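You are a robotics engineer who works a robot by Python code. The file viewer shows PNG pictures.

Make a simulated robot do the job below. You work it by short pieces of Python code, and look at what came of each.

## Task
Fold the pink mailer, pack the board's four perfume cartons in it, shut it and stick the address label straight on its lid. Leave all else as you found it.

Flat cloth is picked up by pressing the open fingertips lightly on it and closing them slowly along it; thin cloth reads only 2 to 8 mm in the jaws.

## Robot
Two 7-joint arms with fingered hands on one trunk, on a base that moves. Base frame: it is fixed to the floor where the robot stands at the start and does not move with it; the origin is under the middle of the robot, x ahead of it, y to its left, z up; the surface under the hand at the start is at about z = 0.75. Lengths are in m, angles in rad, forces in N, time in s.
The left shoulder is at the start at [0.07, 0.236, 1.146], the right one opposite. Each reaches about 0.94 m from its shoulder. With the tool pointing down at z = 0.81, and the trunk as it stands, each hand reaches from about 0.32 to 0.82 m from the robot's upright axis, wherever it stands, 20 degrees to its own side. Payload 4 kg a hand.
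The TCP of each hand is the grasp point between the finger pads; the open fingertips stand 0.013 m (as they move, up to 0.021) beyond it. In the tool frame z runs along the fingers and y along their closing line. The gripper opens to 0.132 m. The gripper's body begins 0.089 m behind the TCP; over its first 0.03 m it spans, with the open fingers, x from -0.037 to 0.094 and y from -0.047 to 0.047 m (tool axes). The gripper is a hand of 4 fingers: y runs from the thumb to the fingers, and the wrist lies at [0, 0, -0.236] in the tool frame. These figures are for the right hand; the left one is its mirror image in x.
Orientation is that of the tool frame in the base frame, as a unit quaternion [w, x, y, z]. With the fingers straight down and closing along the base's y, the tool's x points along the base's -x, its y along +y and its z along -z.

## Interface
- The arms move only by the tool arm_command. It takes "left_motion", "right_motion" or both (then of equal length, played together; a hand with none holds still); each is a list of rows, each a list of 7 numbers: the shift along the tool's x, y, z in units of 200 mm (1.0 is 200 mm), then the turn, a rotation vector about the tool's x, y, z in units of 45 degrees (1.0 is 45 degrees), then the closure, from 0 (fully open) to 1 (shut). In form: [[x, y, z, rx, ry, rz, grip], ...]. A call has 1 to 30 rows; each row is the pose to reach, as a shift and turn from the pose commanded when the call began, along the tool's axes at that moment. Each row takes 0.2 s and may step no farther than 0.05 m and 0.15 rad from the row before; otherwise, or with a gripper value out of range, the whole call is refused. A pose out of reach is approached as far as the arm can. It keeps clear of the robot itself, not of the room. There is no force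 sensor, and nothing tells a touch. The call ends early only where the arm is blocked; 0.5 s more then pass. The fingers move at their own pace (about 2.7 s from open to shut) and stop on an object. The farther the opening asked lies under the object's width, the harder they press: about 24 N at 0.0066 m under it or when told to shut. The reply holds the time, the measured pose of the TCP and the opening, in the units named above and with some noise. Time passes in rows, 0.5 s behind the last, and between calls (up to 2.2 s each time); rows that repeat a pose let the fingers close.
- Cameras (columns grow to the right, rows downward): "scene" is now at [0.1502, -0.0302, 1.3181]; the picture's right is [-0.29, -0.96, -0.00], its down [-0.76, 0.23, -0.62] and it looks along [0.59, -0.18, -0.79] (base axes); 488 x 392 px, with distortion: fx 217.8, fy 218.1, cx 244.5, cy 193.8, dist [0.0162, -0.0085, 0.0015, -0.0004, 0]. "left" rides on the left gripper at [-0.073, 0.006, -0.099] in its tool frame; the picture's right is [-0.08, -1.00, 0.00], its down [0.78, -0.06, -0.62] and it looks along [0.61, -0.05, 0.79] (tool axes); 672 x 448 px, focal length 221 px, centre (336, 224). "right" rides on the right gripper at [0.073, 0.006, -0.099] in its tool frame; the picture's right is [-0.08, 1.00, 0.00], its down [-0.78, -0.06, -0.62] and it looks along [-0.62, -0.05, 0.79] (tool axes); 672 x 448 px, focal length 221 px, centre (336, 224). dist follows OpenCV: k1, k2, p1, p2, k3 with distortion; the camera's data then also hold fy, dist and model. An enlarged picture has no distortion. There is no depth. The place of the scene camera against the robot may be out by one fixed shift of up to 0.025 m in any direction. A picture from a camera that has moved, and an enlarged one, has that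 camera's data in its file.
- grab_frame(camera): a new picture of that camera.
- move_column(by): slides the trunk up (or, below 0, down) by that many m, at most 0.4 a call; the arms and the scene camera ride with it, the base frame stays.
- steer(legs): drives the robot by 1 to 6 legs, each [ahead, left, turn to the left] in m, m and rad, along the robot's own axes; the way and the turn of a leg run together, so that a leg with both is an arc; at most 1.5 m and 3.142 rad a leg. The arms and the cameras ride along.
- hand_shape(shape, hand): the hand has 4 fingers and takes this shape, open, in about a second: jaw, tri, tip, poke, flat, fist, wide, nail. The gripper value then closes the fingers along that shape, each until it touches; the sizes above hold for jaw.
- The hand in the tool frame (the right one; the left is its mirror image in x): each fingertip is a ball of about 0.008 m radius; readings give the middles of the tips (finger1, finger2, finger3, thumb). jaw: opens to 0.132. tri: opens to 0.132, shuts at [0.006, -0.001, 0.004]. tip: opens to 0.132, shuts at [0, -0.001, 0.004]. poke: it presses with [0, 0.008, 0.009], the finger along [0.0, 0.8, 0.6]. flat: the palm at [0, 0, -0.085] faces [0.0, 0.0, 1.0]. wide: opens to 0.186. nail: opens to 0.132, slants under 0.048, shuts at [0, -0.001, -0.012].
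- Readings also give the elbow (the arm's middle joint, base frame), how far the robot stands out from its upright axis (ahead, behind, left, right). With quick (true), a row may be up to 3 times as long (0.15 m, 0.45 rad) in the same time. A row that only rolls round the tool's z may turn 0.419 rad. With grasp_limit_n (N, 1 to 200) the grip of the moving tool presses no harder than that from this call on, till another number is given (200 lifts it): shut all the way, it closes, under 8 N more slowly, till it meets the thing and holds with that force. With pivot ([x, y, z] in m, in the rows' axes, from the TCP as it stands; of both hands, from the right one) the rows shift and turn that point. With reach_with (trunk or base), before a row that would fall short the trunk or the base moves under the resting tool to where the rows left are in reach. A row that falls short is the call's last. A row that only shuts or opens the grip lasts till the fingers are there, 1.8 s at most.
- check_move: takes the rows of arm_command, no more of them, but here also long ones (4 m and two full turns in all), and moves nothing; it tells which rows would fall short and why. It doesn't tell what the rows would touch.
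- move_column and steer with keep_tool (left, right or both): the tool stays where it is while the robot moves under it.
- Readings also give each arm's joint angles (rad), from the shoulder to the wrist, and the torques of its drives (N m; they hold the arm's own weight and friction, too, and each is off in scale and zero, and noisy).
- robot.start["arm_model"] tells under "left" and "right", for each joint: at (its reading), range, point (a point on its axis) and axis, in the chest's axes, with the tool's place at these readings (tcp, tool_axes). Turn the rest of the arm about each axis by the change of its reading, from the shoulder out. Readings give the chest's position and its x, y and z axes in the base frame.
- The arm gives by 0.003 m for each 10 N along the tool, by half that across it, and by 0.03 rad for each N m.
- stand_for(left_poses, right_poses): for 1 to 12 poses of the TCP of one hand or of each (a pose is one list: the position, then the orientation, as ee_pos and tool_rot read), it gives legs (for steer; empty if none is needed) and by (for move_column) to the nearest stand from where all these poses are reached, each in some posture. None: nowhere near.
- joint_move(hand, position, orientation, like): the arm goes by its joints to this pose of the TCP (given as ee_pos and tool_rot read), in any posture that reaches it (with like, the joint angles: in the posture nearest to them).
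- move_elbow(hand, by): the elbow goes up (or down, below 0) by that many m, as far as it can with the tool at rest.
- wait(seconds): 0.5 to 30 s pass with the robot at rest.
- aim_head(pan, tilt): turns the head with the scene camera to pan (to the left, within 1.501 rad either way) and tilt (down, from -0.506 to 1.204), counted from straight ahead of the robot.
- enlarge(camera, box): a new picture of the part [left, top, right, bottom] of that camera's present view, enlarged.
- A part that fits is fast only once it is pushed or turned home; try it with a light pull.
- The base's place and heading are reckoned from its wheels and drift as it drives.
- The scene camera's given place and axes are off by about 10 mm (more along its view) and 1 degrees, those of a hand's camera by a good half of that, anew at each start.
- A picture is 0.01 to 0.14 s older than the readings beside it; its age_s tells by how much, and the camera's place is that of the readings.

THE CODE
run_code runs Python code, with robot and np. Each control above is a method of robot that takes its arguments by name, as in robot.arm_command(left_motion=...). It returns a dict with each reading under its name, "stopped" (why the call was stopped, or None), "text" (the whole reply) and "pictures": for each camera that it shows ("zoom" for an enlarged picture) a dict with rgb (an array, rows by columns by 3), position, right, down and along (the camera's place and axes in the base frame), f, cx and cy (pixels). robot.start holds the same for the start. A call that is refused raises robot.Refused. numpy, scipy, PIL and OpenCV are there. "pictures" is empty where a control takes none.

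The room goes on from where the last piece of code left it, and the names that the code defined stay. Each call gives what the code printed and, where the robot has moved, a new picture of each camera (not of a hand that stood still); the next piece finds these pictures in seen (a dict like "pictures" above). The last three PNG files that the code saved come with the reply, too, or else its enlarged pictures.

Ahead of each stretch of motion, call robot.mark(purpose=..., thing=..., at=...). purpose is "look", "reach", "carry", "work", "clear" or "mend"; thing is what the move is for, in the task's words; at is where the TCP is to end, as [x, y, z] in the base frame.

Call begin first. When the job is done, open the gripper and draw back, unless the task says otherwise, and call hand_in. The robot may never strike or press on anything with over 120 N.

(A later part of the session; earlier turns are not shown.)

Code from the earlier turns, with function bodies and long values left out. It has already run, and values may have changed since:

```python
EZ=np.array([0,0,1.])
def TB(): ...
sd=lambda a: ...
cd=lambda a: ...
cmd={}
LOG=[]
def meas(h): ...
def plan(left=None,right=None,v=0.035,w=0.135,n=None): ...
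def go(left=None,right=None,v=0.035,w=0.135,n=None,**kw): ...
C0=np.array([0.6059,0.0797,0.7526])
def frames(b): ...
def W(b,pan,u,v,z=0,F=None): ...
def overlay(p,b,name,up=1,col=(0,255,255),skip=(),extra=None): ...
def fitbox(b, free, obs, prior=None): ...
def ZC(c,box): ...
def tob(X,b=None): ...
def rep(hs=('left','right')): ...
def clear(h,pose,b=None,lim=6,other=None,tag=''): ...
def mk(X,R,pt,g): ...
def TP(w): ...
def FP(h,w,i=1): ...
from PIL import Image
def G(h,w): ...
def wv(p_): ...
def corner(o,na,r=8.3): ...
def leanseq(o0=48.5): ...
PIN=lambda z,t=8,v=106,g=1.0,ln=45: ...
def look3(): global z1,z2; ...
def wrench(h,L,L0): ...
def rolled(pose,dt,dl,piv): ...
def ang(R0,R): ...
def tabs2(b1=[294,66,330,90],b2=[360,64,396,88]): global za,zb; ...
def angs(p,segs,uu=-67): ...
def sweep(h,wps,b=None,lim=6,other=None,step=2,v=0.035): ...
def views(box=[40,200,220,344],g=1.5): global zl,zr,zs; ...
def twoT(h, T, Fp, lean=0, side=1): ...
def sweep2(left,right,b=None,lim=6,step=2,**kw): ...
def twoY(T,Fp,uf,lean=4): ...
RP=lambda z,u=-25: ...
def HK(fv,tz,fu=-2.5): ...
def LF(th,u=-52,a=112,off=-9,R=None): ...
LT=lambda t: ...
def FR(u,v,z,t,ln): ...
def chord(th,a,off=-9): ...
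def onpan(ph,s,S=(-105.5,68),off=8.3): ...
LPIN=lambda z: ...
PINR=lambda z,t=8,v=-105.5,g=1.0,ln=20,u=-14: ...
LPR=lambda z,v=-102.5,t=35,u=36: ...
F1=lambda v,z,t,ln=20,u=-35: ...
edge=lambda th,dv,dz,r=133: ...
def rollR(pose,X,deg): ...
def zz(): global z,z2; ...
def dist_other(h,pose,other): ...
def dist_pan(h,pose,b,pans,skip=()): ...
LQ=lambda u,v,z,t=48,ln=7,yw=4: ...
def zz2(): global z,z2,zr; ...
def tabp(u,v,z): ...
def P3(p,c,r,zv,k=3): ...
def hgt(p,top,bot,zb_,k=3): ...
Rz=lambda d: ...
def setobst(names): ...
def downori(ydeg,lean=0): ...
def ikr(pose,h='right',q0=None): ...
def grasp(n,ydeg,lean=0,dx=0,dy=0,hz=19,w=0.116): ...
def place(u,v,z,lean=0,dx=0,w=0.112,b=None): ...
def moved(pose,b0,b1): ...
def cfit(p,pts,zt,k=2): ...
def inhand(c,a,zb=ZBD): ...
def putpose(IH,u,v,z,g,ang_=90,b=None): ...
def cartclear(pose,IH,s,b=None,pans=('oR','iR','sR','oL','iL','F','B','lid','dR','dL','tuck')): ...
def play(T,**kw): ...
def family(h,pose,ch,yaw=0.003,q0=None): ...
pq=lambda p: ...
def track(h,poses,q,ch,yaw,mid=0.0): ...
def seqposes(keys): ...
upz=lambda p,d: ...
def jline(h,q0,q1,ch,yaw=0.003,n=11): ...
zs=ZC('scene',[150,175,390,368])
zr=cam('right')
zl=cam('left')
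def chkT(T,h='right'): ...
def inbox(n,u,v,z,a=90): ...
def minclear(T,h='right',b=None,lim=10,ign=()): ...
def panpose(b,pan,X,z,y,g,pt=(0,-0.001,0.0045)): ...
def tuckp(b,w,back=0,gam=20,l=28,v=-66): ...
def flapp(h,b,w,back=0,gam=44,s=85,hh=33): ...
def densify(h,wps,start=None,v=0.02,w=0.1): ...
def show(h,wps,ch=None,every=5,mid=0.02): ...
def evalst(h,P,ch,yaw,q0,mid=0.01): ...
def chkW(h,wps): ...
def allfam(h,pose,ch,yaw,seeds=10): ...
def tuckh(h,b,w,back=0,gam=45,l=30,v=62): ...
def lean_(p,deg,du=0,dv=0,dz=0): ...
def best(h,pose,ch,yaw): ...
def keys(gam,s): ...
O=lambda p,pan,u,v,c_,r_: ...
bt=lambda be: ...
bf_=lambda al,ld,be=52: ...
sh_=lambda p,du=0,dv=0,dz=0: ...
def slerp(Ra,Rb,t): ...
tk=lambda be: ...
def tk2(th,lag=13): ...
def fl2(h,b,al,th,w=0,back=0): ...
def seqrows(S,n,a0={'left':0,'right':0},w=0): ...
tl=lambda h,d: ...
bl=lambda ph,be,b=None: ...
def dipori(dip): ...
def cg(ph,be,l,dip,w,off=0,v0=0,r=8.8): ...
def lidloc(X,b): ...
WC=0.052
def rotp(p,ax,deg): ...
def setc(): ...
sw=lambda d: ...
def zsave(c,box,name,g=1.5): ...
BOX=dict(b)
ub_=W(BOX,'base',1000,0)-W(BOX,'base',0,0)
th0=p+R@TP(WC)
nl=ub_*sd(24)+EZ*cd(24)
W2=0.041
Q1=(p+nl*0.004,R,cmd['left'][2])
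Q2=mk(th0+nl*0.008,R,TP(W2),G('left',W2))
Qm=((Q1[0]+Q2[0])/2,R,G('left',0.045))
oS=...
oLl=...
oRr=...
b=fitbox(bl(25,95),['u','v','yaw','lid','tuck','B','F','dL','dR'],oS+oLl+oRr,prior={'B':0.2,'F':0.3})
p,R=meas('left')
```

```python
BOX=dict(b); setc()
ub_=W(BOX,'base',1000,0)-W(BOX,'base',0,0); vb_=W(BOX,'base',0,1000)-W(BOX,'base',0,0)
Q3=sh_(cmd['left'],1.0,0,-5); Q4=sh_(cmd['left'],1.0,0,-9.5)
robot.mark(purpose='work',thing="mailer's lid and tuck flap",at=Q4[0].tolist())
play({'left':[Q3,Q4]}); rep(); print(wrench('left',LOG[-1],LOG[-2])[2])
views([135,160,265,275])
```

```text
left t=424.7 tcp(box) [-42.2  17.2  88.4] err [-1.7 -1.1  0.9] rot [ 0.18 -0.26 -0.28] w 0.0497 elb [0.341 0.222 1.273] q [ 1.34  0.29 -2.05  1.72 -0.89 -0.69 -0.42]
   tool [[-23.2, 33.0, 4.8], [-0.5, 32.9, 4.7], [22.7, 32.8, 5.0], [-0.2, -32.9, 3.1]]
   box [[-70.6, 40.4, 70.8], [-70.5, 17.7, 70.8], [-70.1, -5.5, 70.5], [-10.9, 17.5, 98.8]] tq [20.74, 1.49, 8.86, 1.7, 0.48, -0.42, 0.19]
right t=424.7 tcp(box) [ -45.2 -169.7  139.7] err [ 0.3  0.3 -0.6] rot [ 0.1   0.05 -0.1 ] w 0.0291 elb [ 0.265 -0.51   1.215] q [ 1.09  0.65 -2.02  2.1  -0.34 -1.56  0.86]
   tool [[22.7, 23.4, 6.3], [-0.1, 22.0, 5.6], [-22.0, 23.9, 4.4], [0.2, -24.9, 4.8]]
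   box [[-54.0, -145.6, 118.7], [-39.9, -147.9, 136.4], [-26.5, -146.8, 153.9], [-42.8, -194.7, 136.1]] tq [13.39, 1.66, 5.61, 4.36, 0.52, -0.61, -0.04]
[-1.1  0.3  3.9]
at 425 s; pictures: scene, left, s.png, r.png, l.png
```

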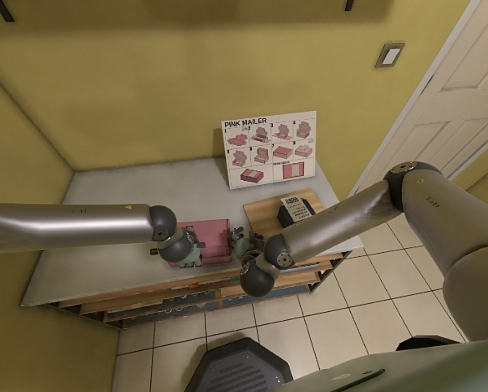

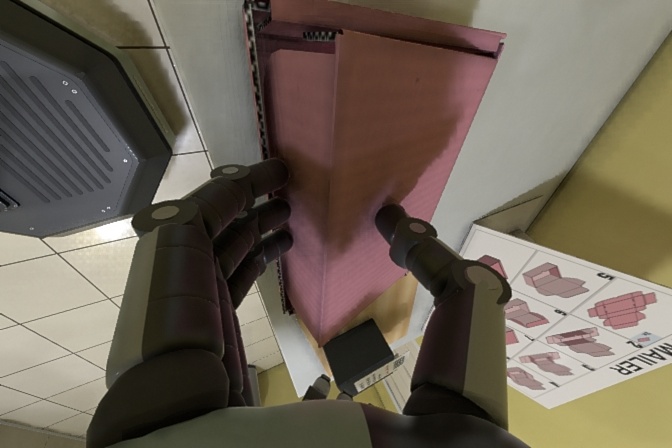

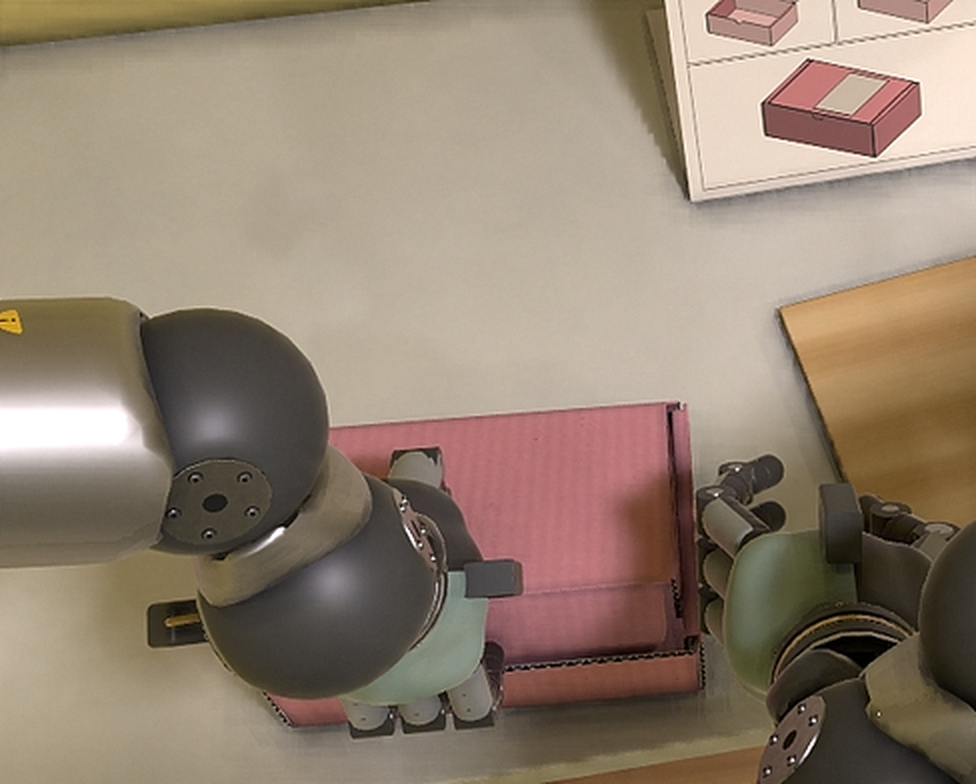

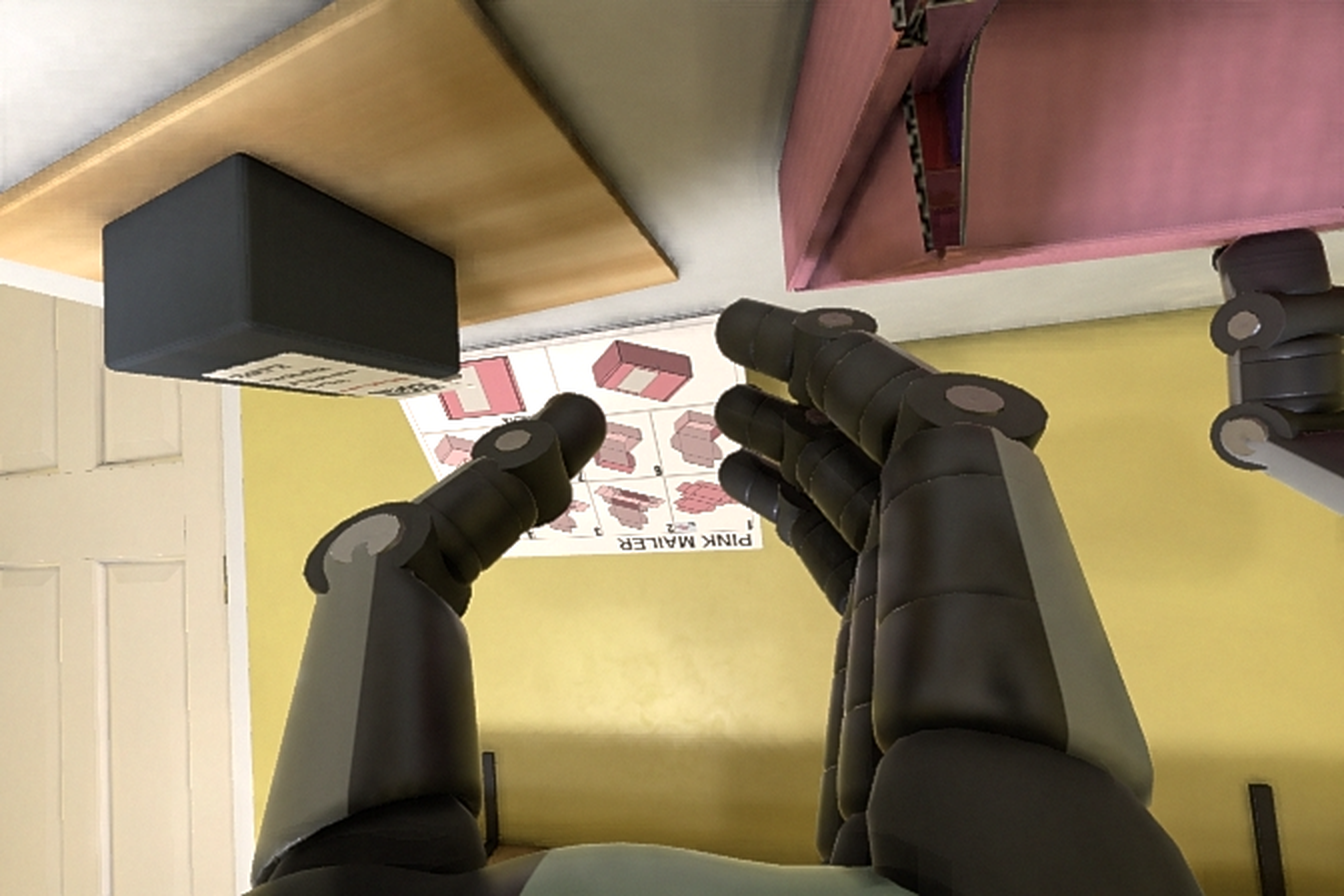

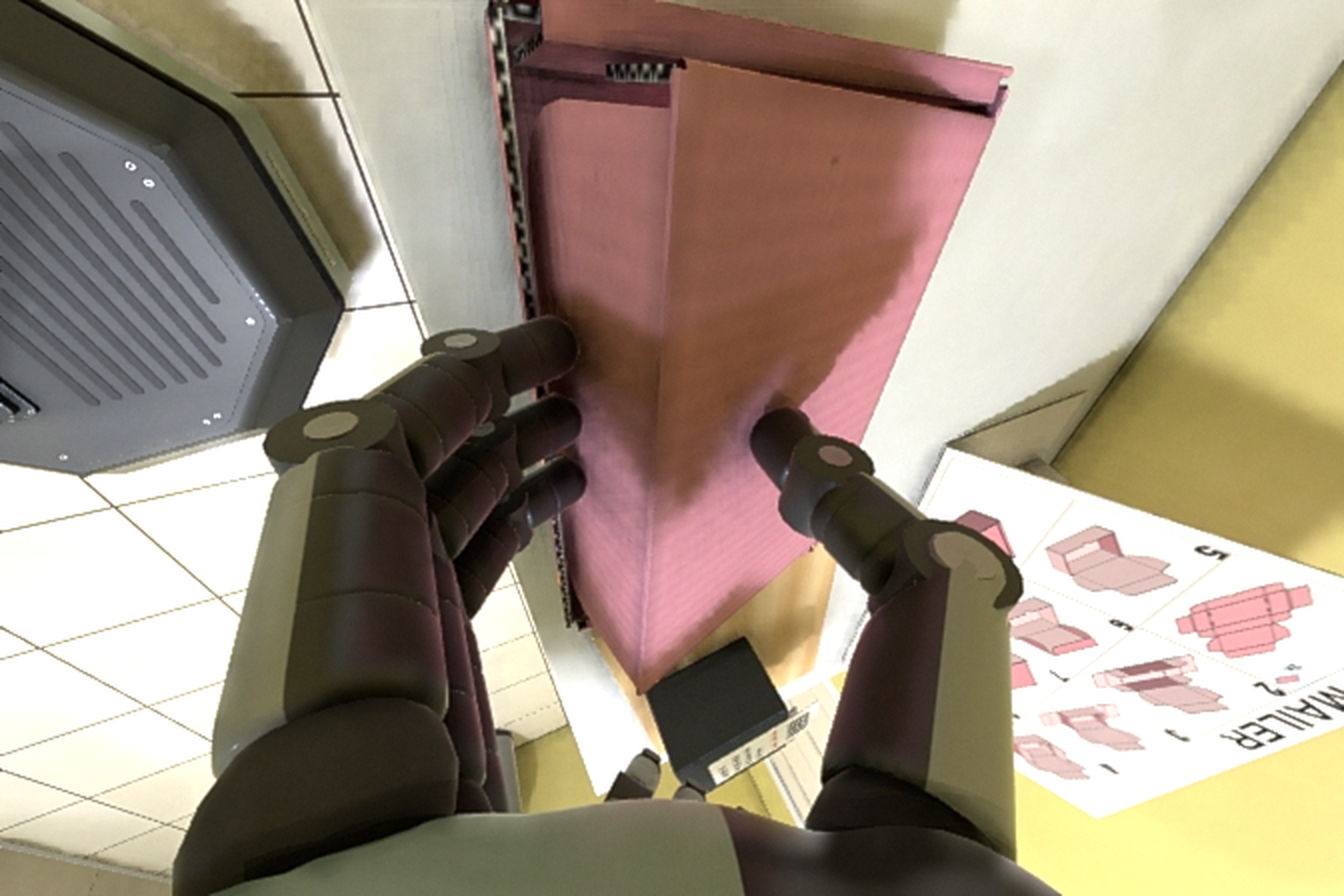

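```python
BOX=dict(BOX,u=-99.5,v=-169.5,yaw=-4.2); setc()
ub_=W(BOX,'base',1000,0)-W(BOX,'base',0,0); vb_=W(BOX,'base',0,1000)-W(BOX,'base',0,0)
p,R,_=cmd['left']; print(np.round(lidloc(p+R@TP(0.049),bl(18.5,100)),1))
def tp_(ph,dip,w,s,t): return mk(W(bl(ph,90),'lid',131.5+s,18,t),dipori(dip),TP(w),G('left',w))
wp=[tp_(18,73,0.056,92.5,-9),tp_(14.5,81,0.064,91.5,-10.5),tp_(8,85,0.068,91,-11.5),tp_(1,85,0.068,91,-11.5)]
for q,ph in zip(wp,(18,14.5,8,1)): clear('left',q,bl(ph,88),10)
T=plan(left=wp,v=0.008,w=0.09)
print(len(T['left']))
if chkT(T['left'],'left'):
    robot.mark(purpose='work',thing="mailer's lid",at=wp[-1][0].tolist())
    Lref=LOG[-2]; play(T); rep(); print(wrench('left',LOG[-1],Lref)[2])
views([135,160,265,275])
```

```text
[89.7 19.  -8.9]
 [-49, 18, 91] f1T-F:7 f2T-F:7 f3T-F:8 thT-lid:-2 f1T-tuck:8 f2T-tuck:8 f3T-tuck:8
 [-54, 18, 91] thT-lid:-0
 [-59, 18, 85] thT-lid:1
 [-61, 18, 74] thT-lid:1
7
every row is in reach
left t=426.5 tcp(box) [-62.7  17.5  76.1] err [-1.6 -0.4  2.1] rot [-0.09 -0.62  0.  ] w 0.07 elb [0.347 0.206 1.27 ] q [ 1.34  0.24 -1.97  1.53 -1.06 -0.3  -0.47]
   tool [[-23.4, 42.1, 4.6], [0.1, 42.8, 5.4], [23.5, 41.8, 6.2], [0.4, -46.4, 3.1]]
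   box [[-104.2, 40.9, 67.4], [-104.8, 17.4, 66.5], [-103.7, -6.0, 65.9], [-16.2, 17.1, 77.6]] tq [21.15, 0.45, 9.0, 1.73, 0.35, -0.13, 0.27]
right t=426.5 tcp(box) [ -46.3 -169.6  139.6] err [ 0.2  0.2 -0.7] rot [ 0.1   0.05 -0.1 ] w 0.0291 elb [ 0.265 -0.51   1.215] q [ 1.09  0.65 -2.02  2.1  -0.34 -1.56  0.86]
   tool [[22.7, 23.4, 6.3], [-0.1, 22.0, 5.6], [-22.0, 23.9, 4.4], [0.2, -24.9, 4.8]]
   box [[-55.2, -145.5, 118.6], [-41.0, -147.8, 136.3], [-27.7, -146.7, 153.8], [-43.8, -194.6, 136.0]] tq [13.66, 1.72, 5.48, 4.39, 0.52, -0.64, -0.01]
[0.8 0.2 1.6]
at 426 s; pictures: scene, left, s.png, r.png, l.png
```

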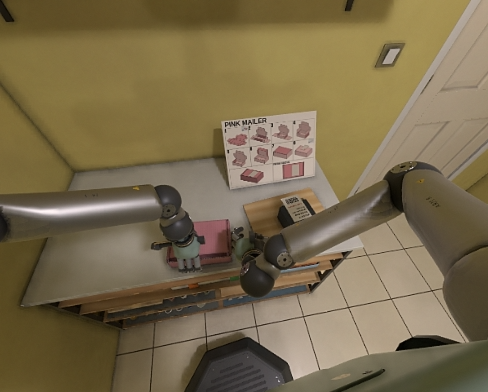

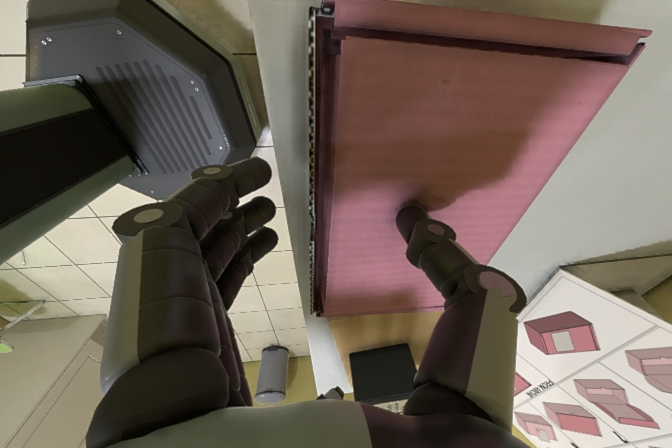

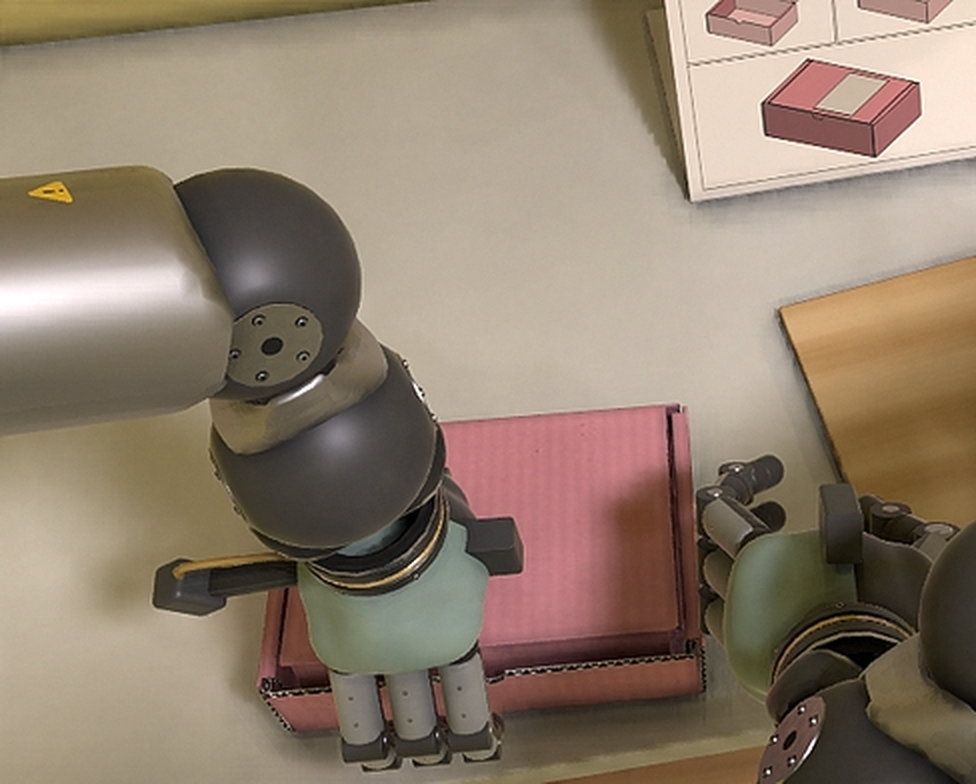

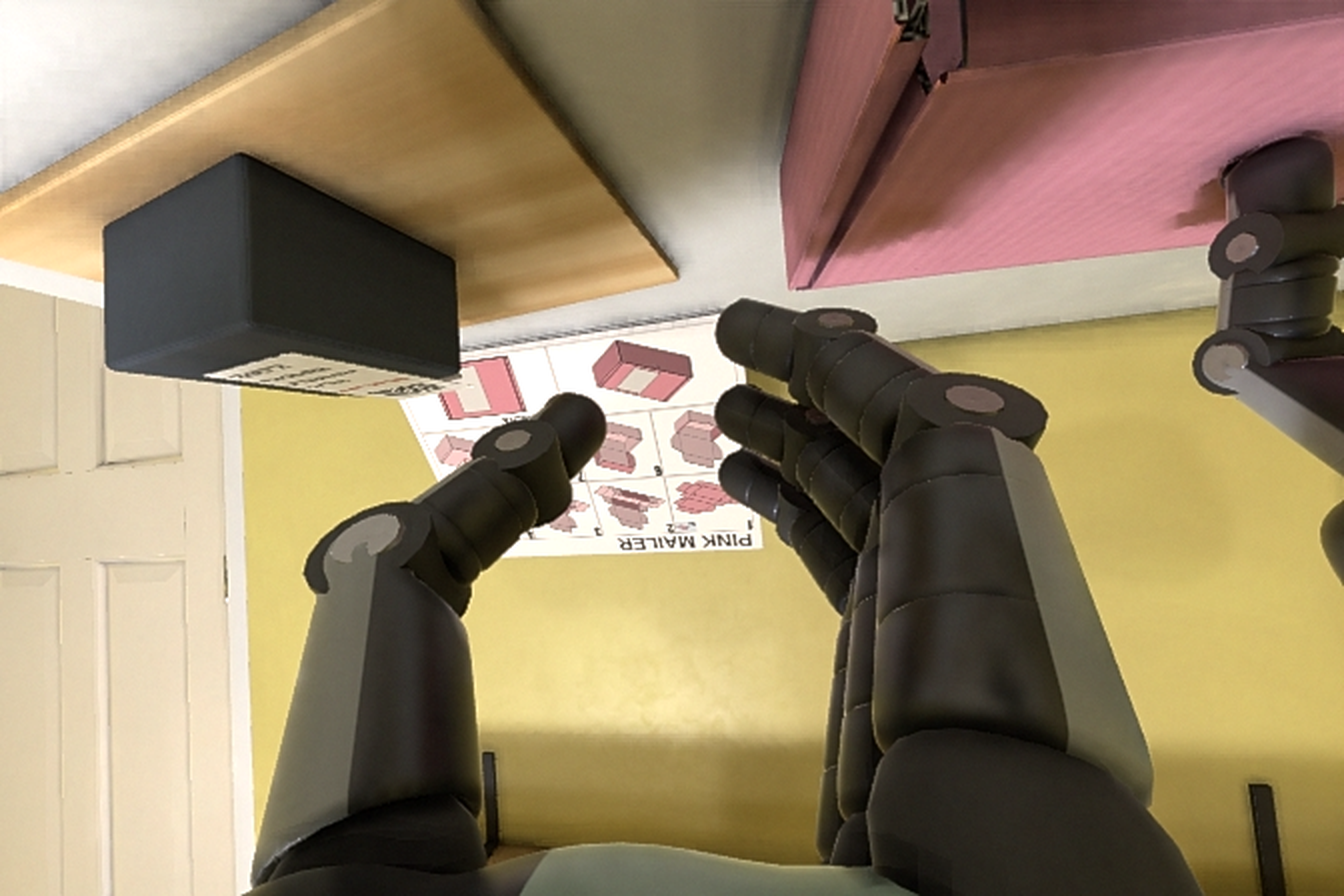

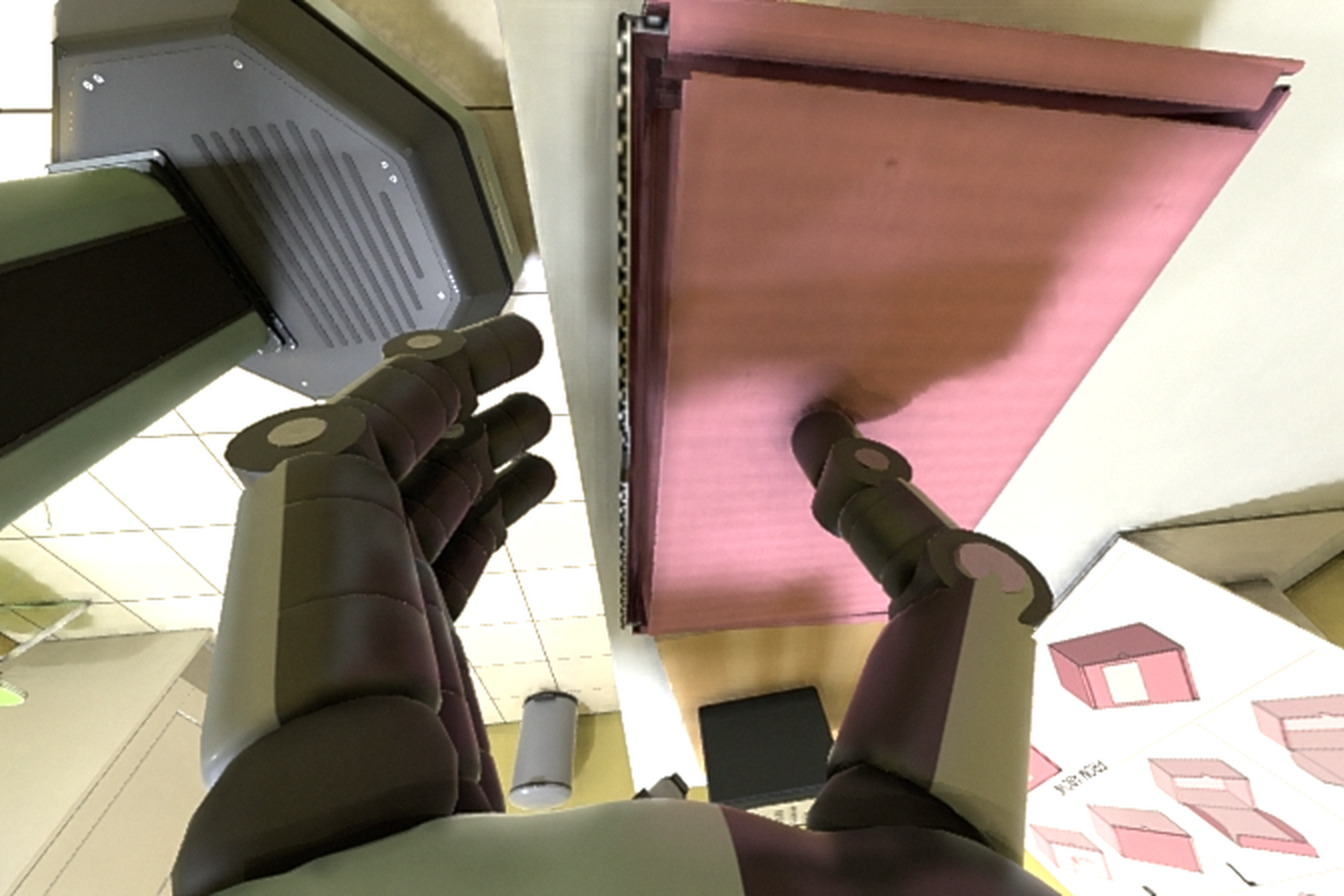

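```python
Q5=sh_(cmd['left'],0,0,-7.5)
robot.mark(purpose='work',thing="mailer's lid",at=Q5[0].tolist())
go(left=[Q5],v=0.004); rep(); print(wrench('left',LOG[-1],LOG[-2])[2])
views([135,160,265,275])
```

```text
left t=427.4 tcp(box) [-62.6  16.6  68.9] err [-1.5 -1.3  2.4] rot [-0.24 -0.62 -0.17] w 0.0693 elb [0.346 0.203 1.268] q [ 1.32  0.23 -1.98  1.51 -1.04 -0.3  -0.49]
   tool [[-23.4, 42.1, 4.6], [0.1, 42.8, 5.4], [23.5, 41.8, 6.2], [0.4, -44.2, 4.1]]
   box [[-103.9, 40.1, 60.1], [-104.6, 16.6, 59.3], [-103.6, -6.8, 58.7], [-18.2, 16.1, 69.2]] tq [20.55, 1.47, 7.84, 1.79, -0.08, 0.01, 0.22]
right t=427.4 tcp(box) [ -46.4 -169.9  139.6] err [ 0.  -0.1 -0.7] rot [ 0.1   0.05 -0.1 ] w 0.0291 elb [ 0.265 -0.51   1.215] q [ 1.09  0.65 -2.02  2.1  -0.34 -1.56  0.86]
   tool [[22.7, 23.4, 6.3], [-0.1, 22.0, 5.6], [-22.0, 23.9, 4.4], [0.2, -24.9, 4.8]]
   box [[-55.3, -145.8, 118.6], [-41.2, -148.1, 136.3], [-27.8, -147.0, 153.8], [-44.0, -194.9, 136.0]] tq [13.91, 1.32, 5.59, 4.19, 0.51, -0.55, -0.04]
[ 1.  -1.3  1. ]
at 427 s; pictures: scene, left, s.png, r.png, l.png
```

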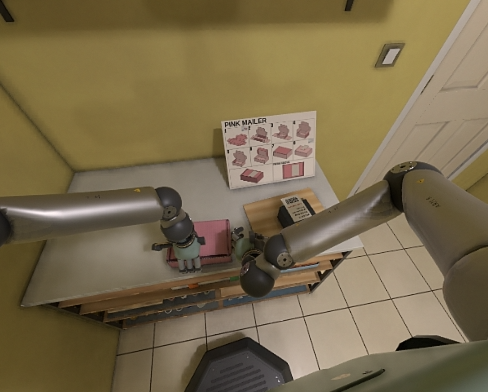

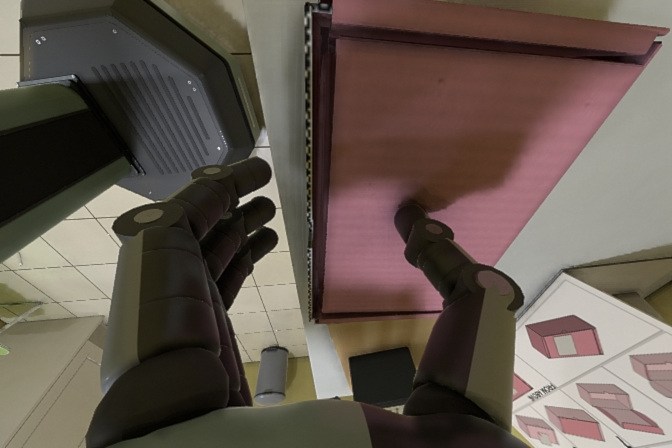

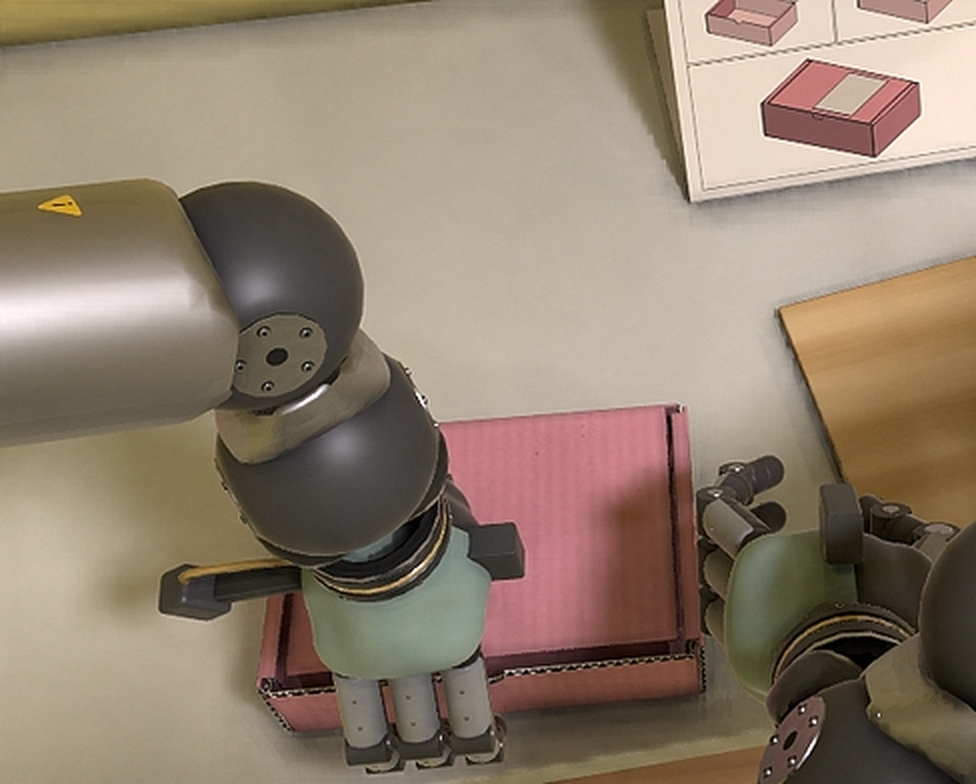

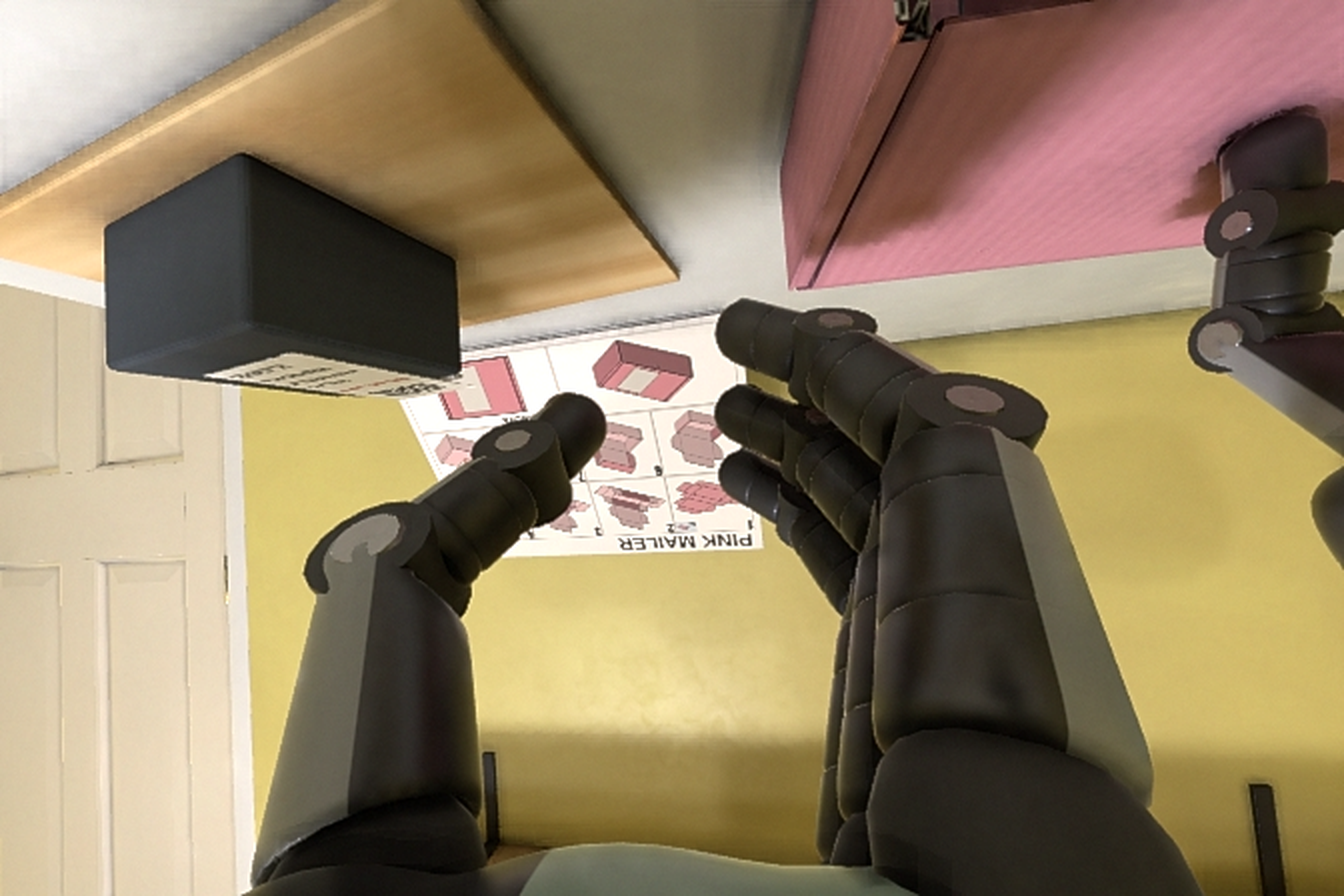

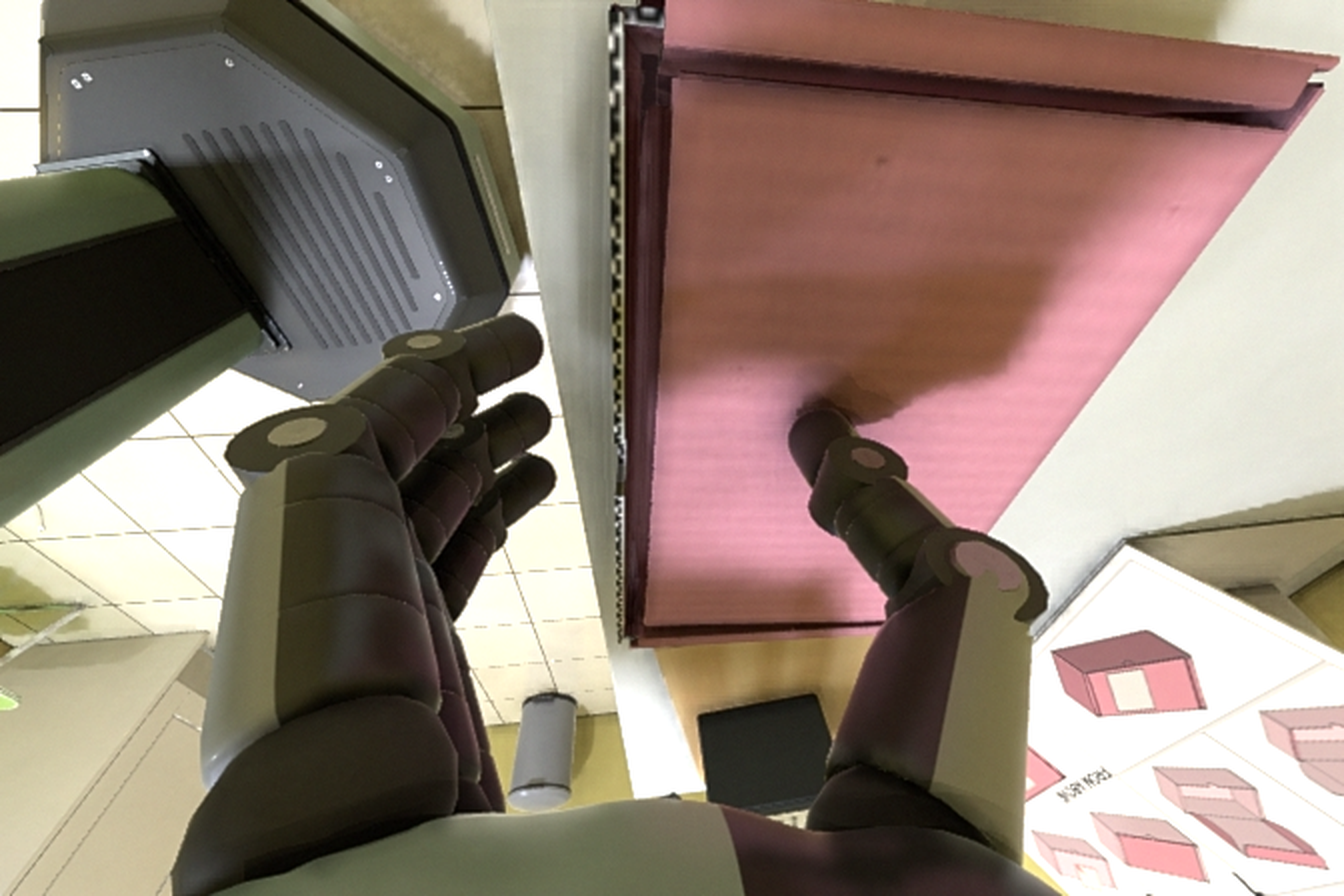

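```python
oS=[O(zs,'lid',266,-97.5,676,638),O(zs,'B',131.5,-105.3,678,405),O(zs,'F',-132,-105.3,696,655),O(zs,'base',-69,108,290,732),O(zs,'base',-69,-108,705,693),O(zs,'F',-132,105.3,264,694),O(zs,'lid',266,97.5,286,677)]
oLl=[O(zl,'lid',266,97.5,674,77),O(zl,'lid',266,-97.5,646,626),O(zl,'lid',131.5,97.5,1294,131),O(zl,'B',131.5,105.3,1323,86),O(zl,'F',-132,105.3,616,10),O(zl,'F',-132,-105.3,622,642)]
oRr=[O(zr,'lid',266,-97.5,943,24),O(zr,'base',69,-108,780,173),O(zr,'lid',131.5,-97.5,808,288)]
b=fitbox(bl(-2,88),['u','v','yaw','lid','B','F'],oS+oLl+oRr,prior={'B':0.2,'F':0.3})
print('phi',180-b['B']-b['lid'],np.round(tob(W(b,'lid',266,0,-2),b),1),np.round(tob(W(b,'F',-132,50,-1),b),1))
overlay(zs,b,'s.png',2);overlay(zl,b,'l.png',2);
```

```text
{'u': -101.6, 'v': -168.9, 'yaw': -3.9, 'lid': 96.2, 'B': 86.1, 'F': 85.7} res [0.4 1.  2.3 0.8 2.1 0.9 1.9 1.5 3.3 8.6 5.5 0.5 1.1 2.9 2.2 3. ]
phi -2.299999999999997 [-61.2   0.   57.4] [-73.9  50.   62. ]
at 427 s; pictures: s.png, l.png
```

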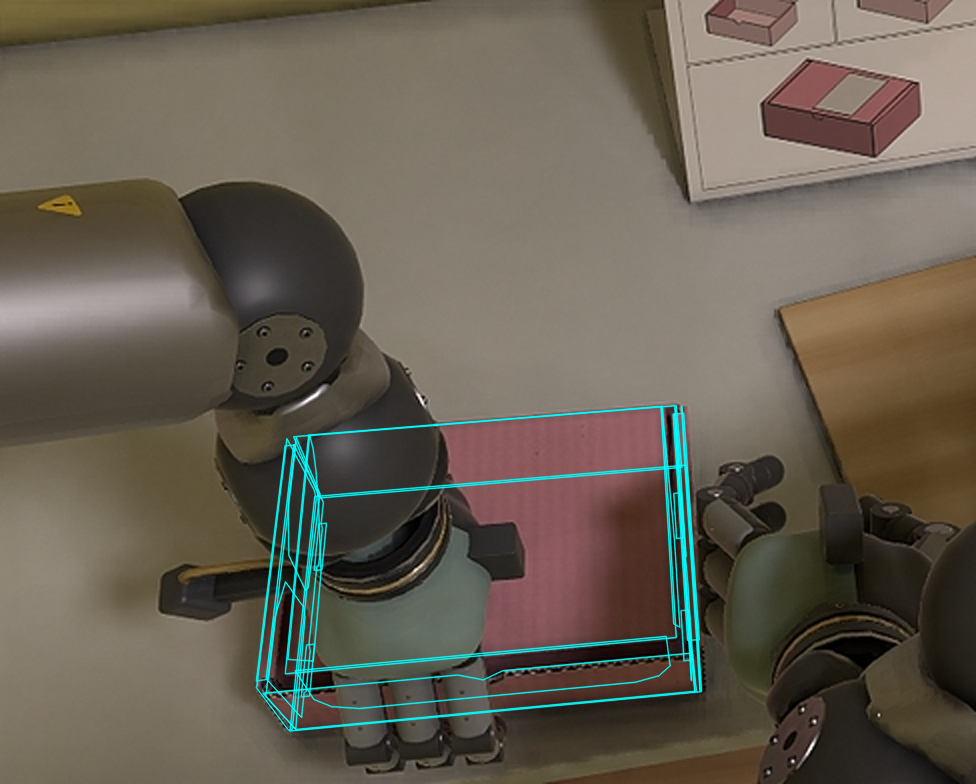

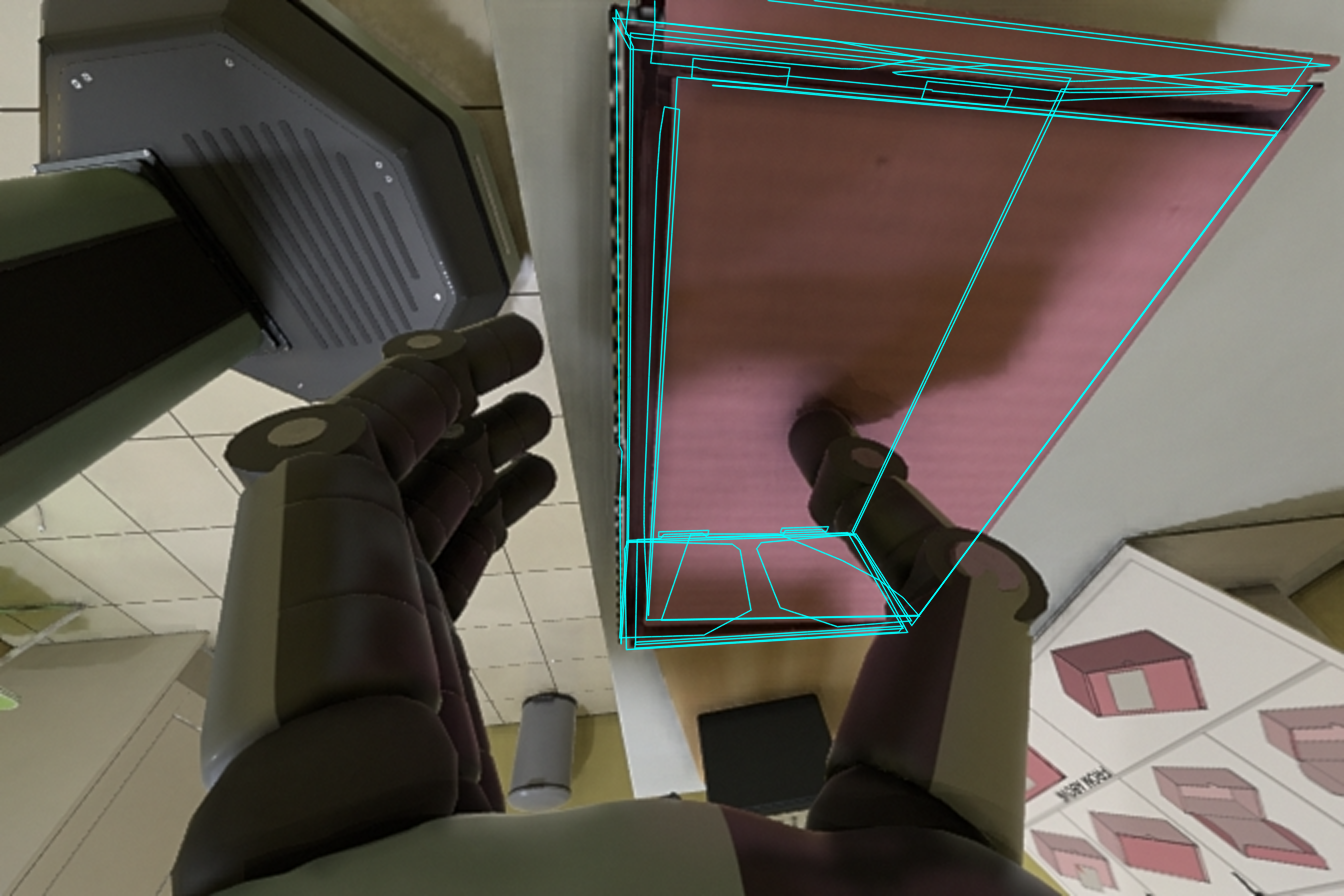

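```python
BOX=dict(b); setc()
Q6=sh_(cmd['left'],0,0,28)
robot.mark(purpose='clear',thing="mailer's lid",at=Q6[0].tolist())
go(left=[Q6],v=0.012); rep()
views([135,160,265,275])
```

```text
left t=429.2 tcp(box) [-59.6  17.1  95.6] err [-0.7 -0.7  1.1] rot [-0.26 -0.3  -0.01] w 0.0687 elb [0.345 0.207 1.289] q [ 1.37  0.24 -1.96  1.57 -1.08 -0.28 -0.45]
   tool [[-23.4, 42.1, 4.6], [0.1, 42.8, 5.4], [23.5, 41.8, 6.2], [-0.3, -44.0, 3.8]]
   box [[-101.0, 40.7, 87.0], [-101.8, 17.2, 86.3], [-100.8, -6.2, 85.6], [-15.5, 17.2, 95.9]] tq [23.07, 0.65, 9.84, 1.99, 0.13, 0.02, 0.2]
right t=429.2 tcp(box) [ -44.9 -169.9  139.6] err [ 0.3  0.1 -0.7] rot [0.15 0.1  0.06] w 0.0291 elb [ 0.266 -0.51   1.218] q [ 1.09  0.65 -2.03  2.09 -0.34 -1.56  0.87]
   tool [[22.7, 23.4, 6.3], [-0.1, 22.0, 5.6], [-22.0, 23.9, 4.4], [0.2, -24.9, 4.8]]
   box [[-53.8, -145.8, 118.6], [-39.6, -148.1, 136.4], [-26.3, -147.0, 153.8], [-42.5, -194.9, 136.0]] tq [13.52, 1.91, 5.56, 4.48, 0.52, -0.6, 0.0]
at 429 s; pictures: scene, left, s.png, r.png, l.png
```

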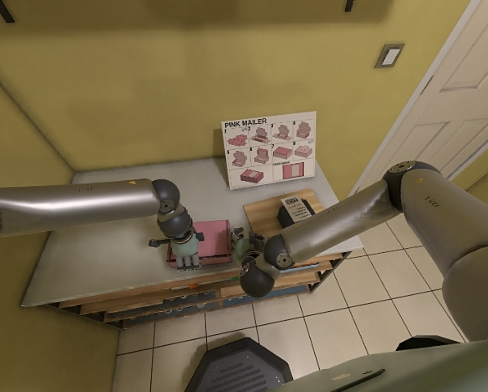

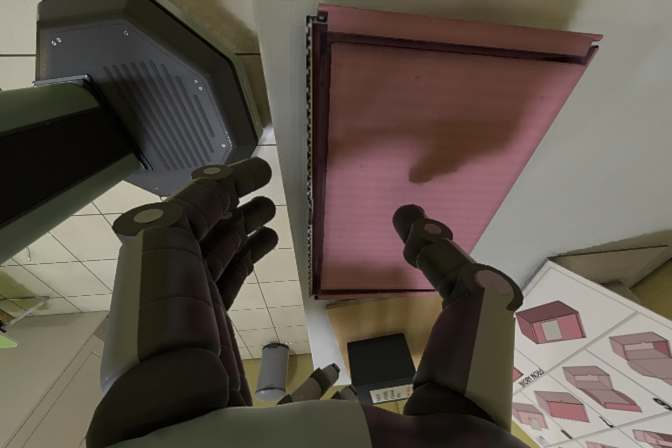

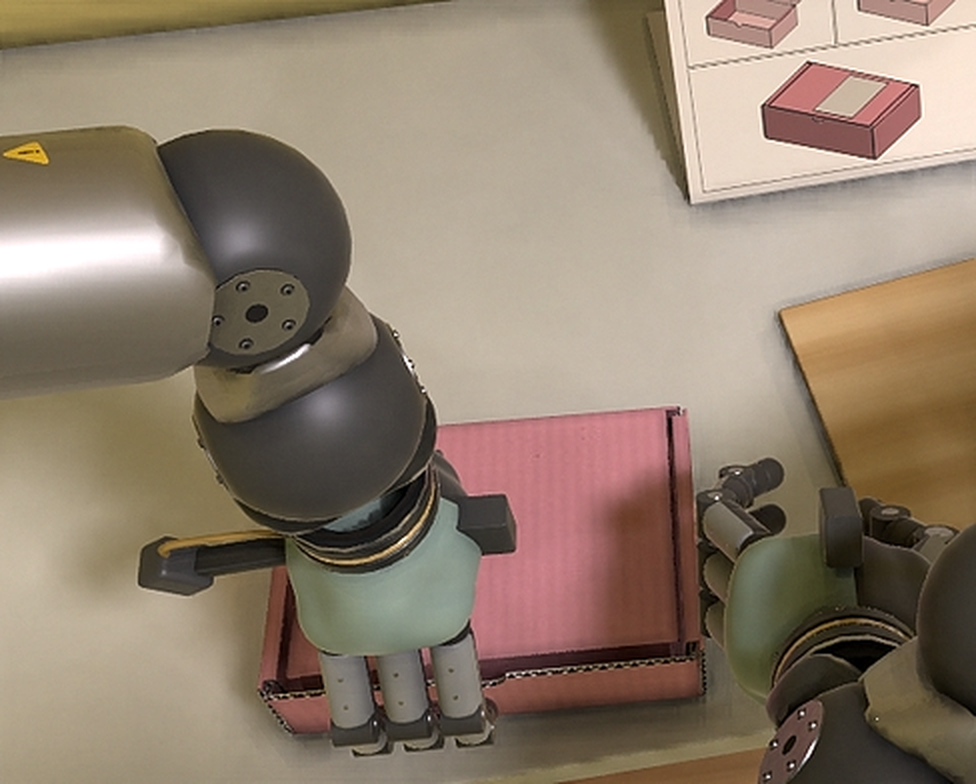

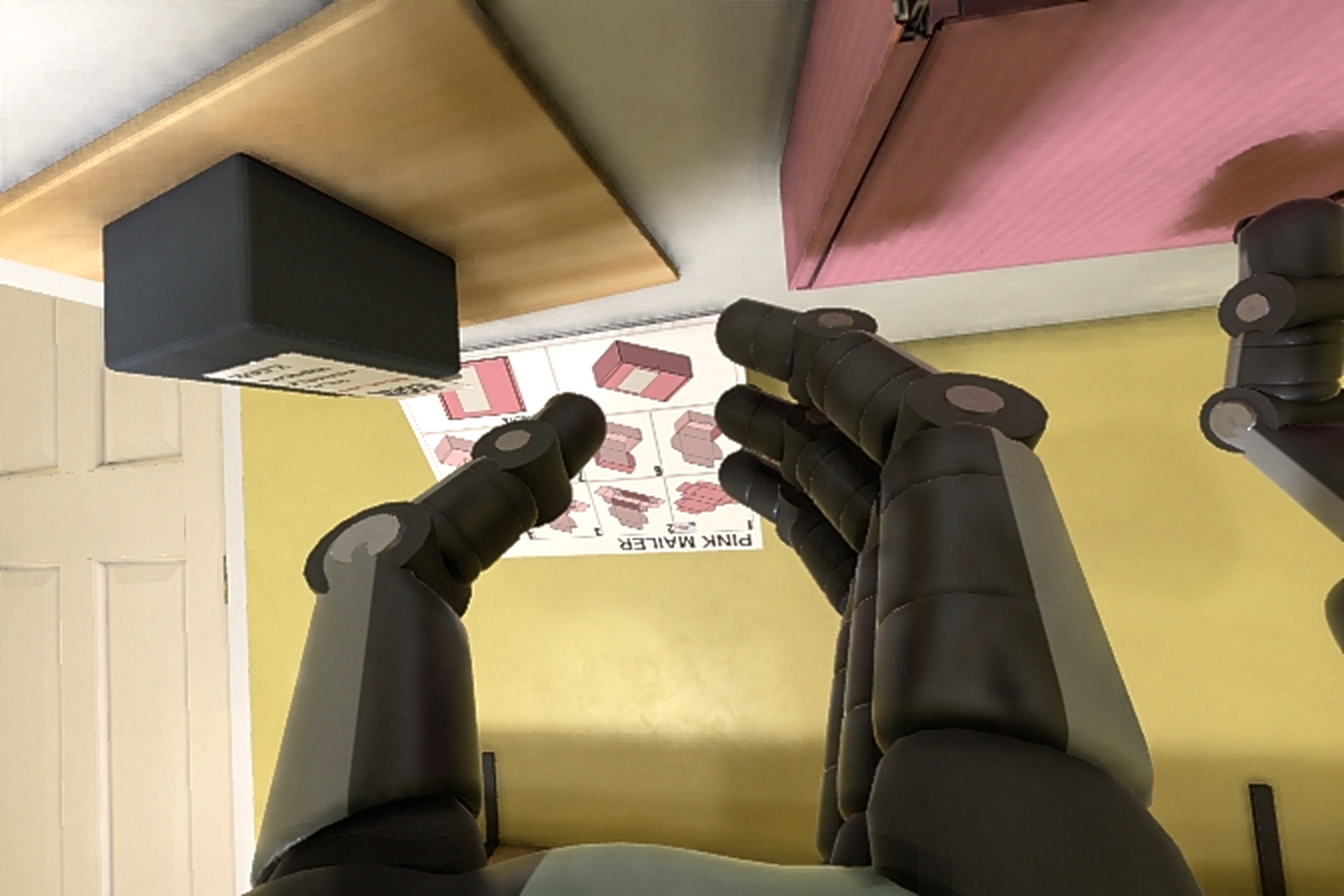

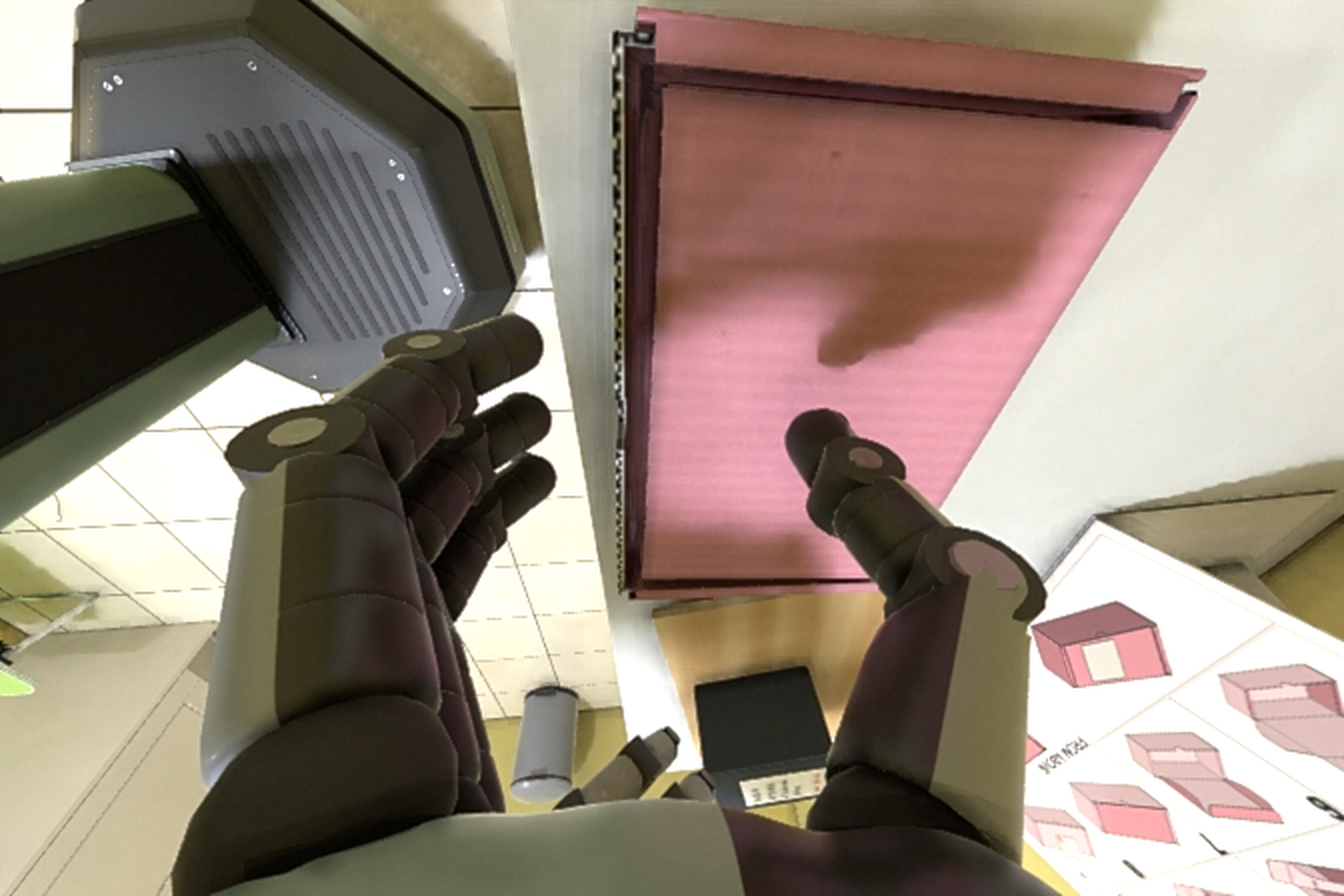

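```python
za=zsave('scene',[272,188,324,240],'a.png',1.2); zb=zsave('right',[40,130,260,230],'b.png',1.5); zc=zsave('scene',[236,158,312,188],'c.png',1.2)
```

```text
at 429 s; pictures: a.png, b.png, c.png
```

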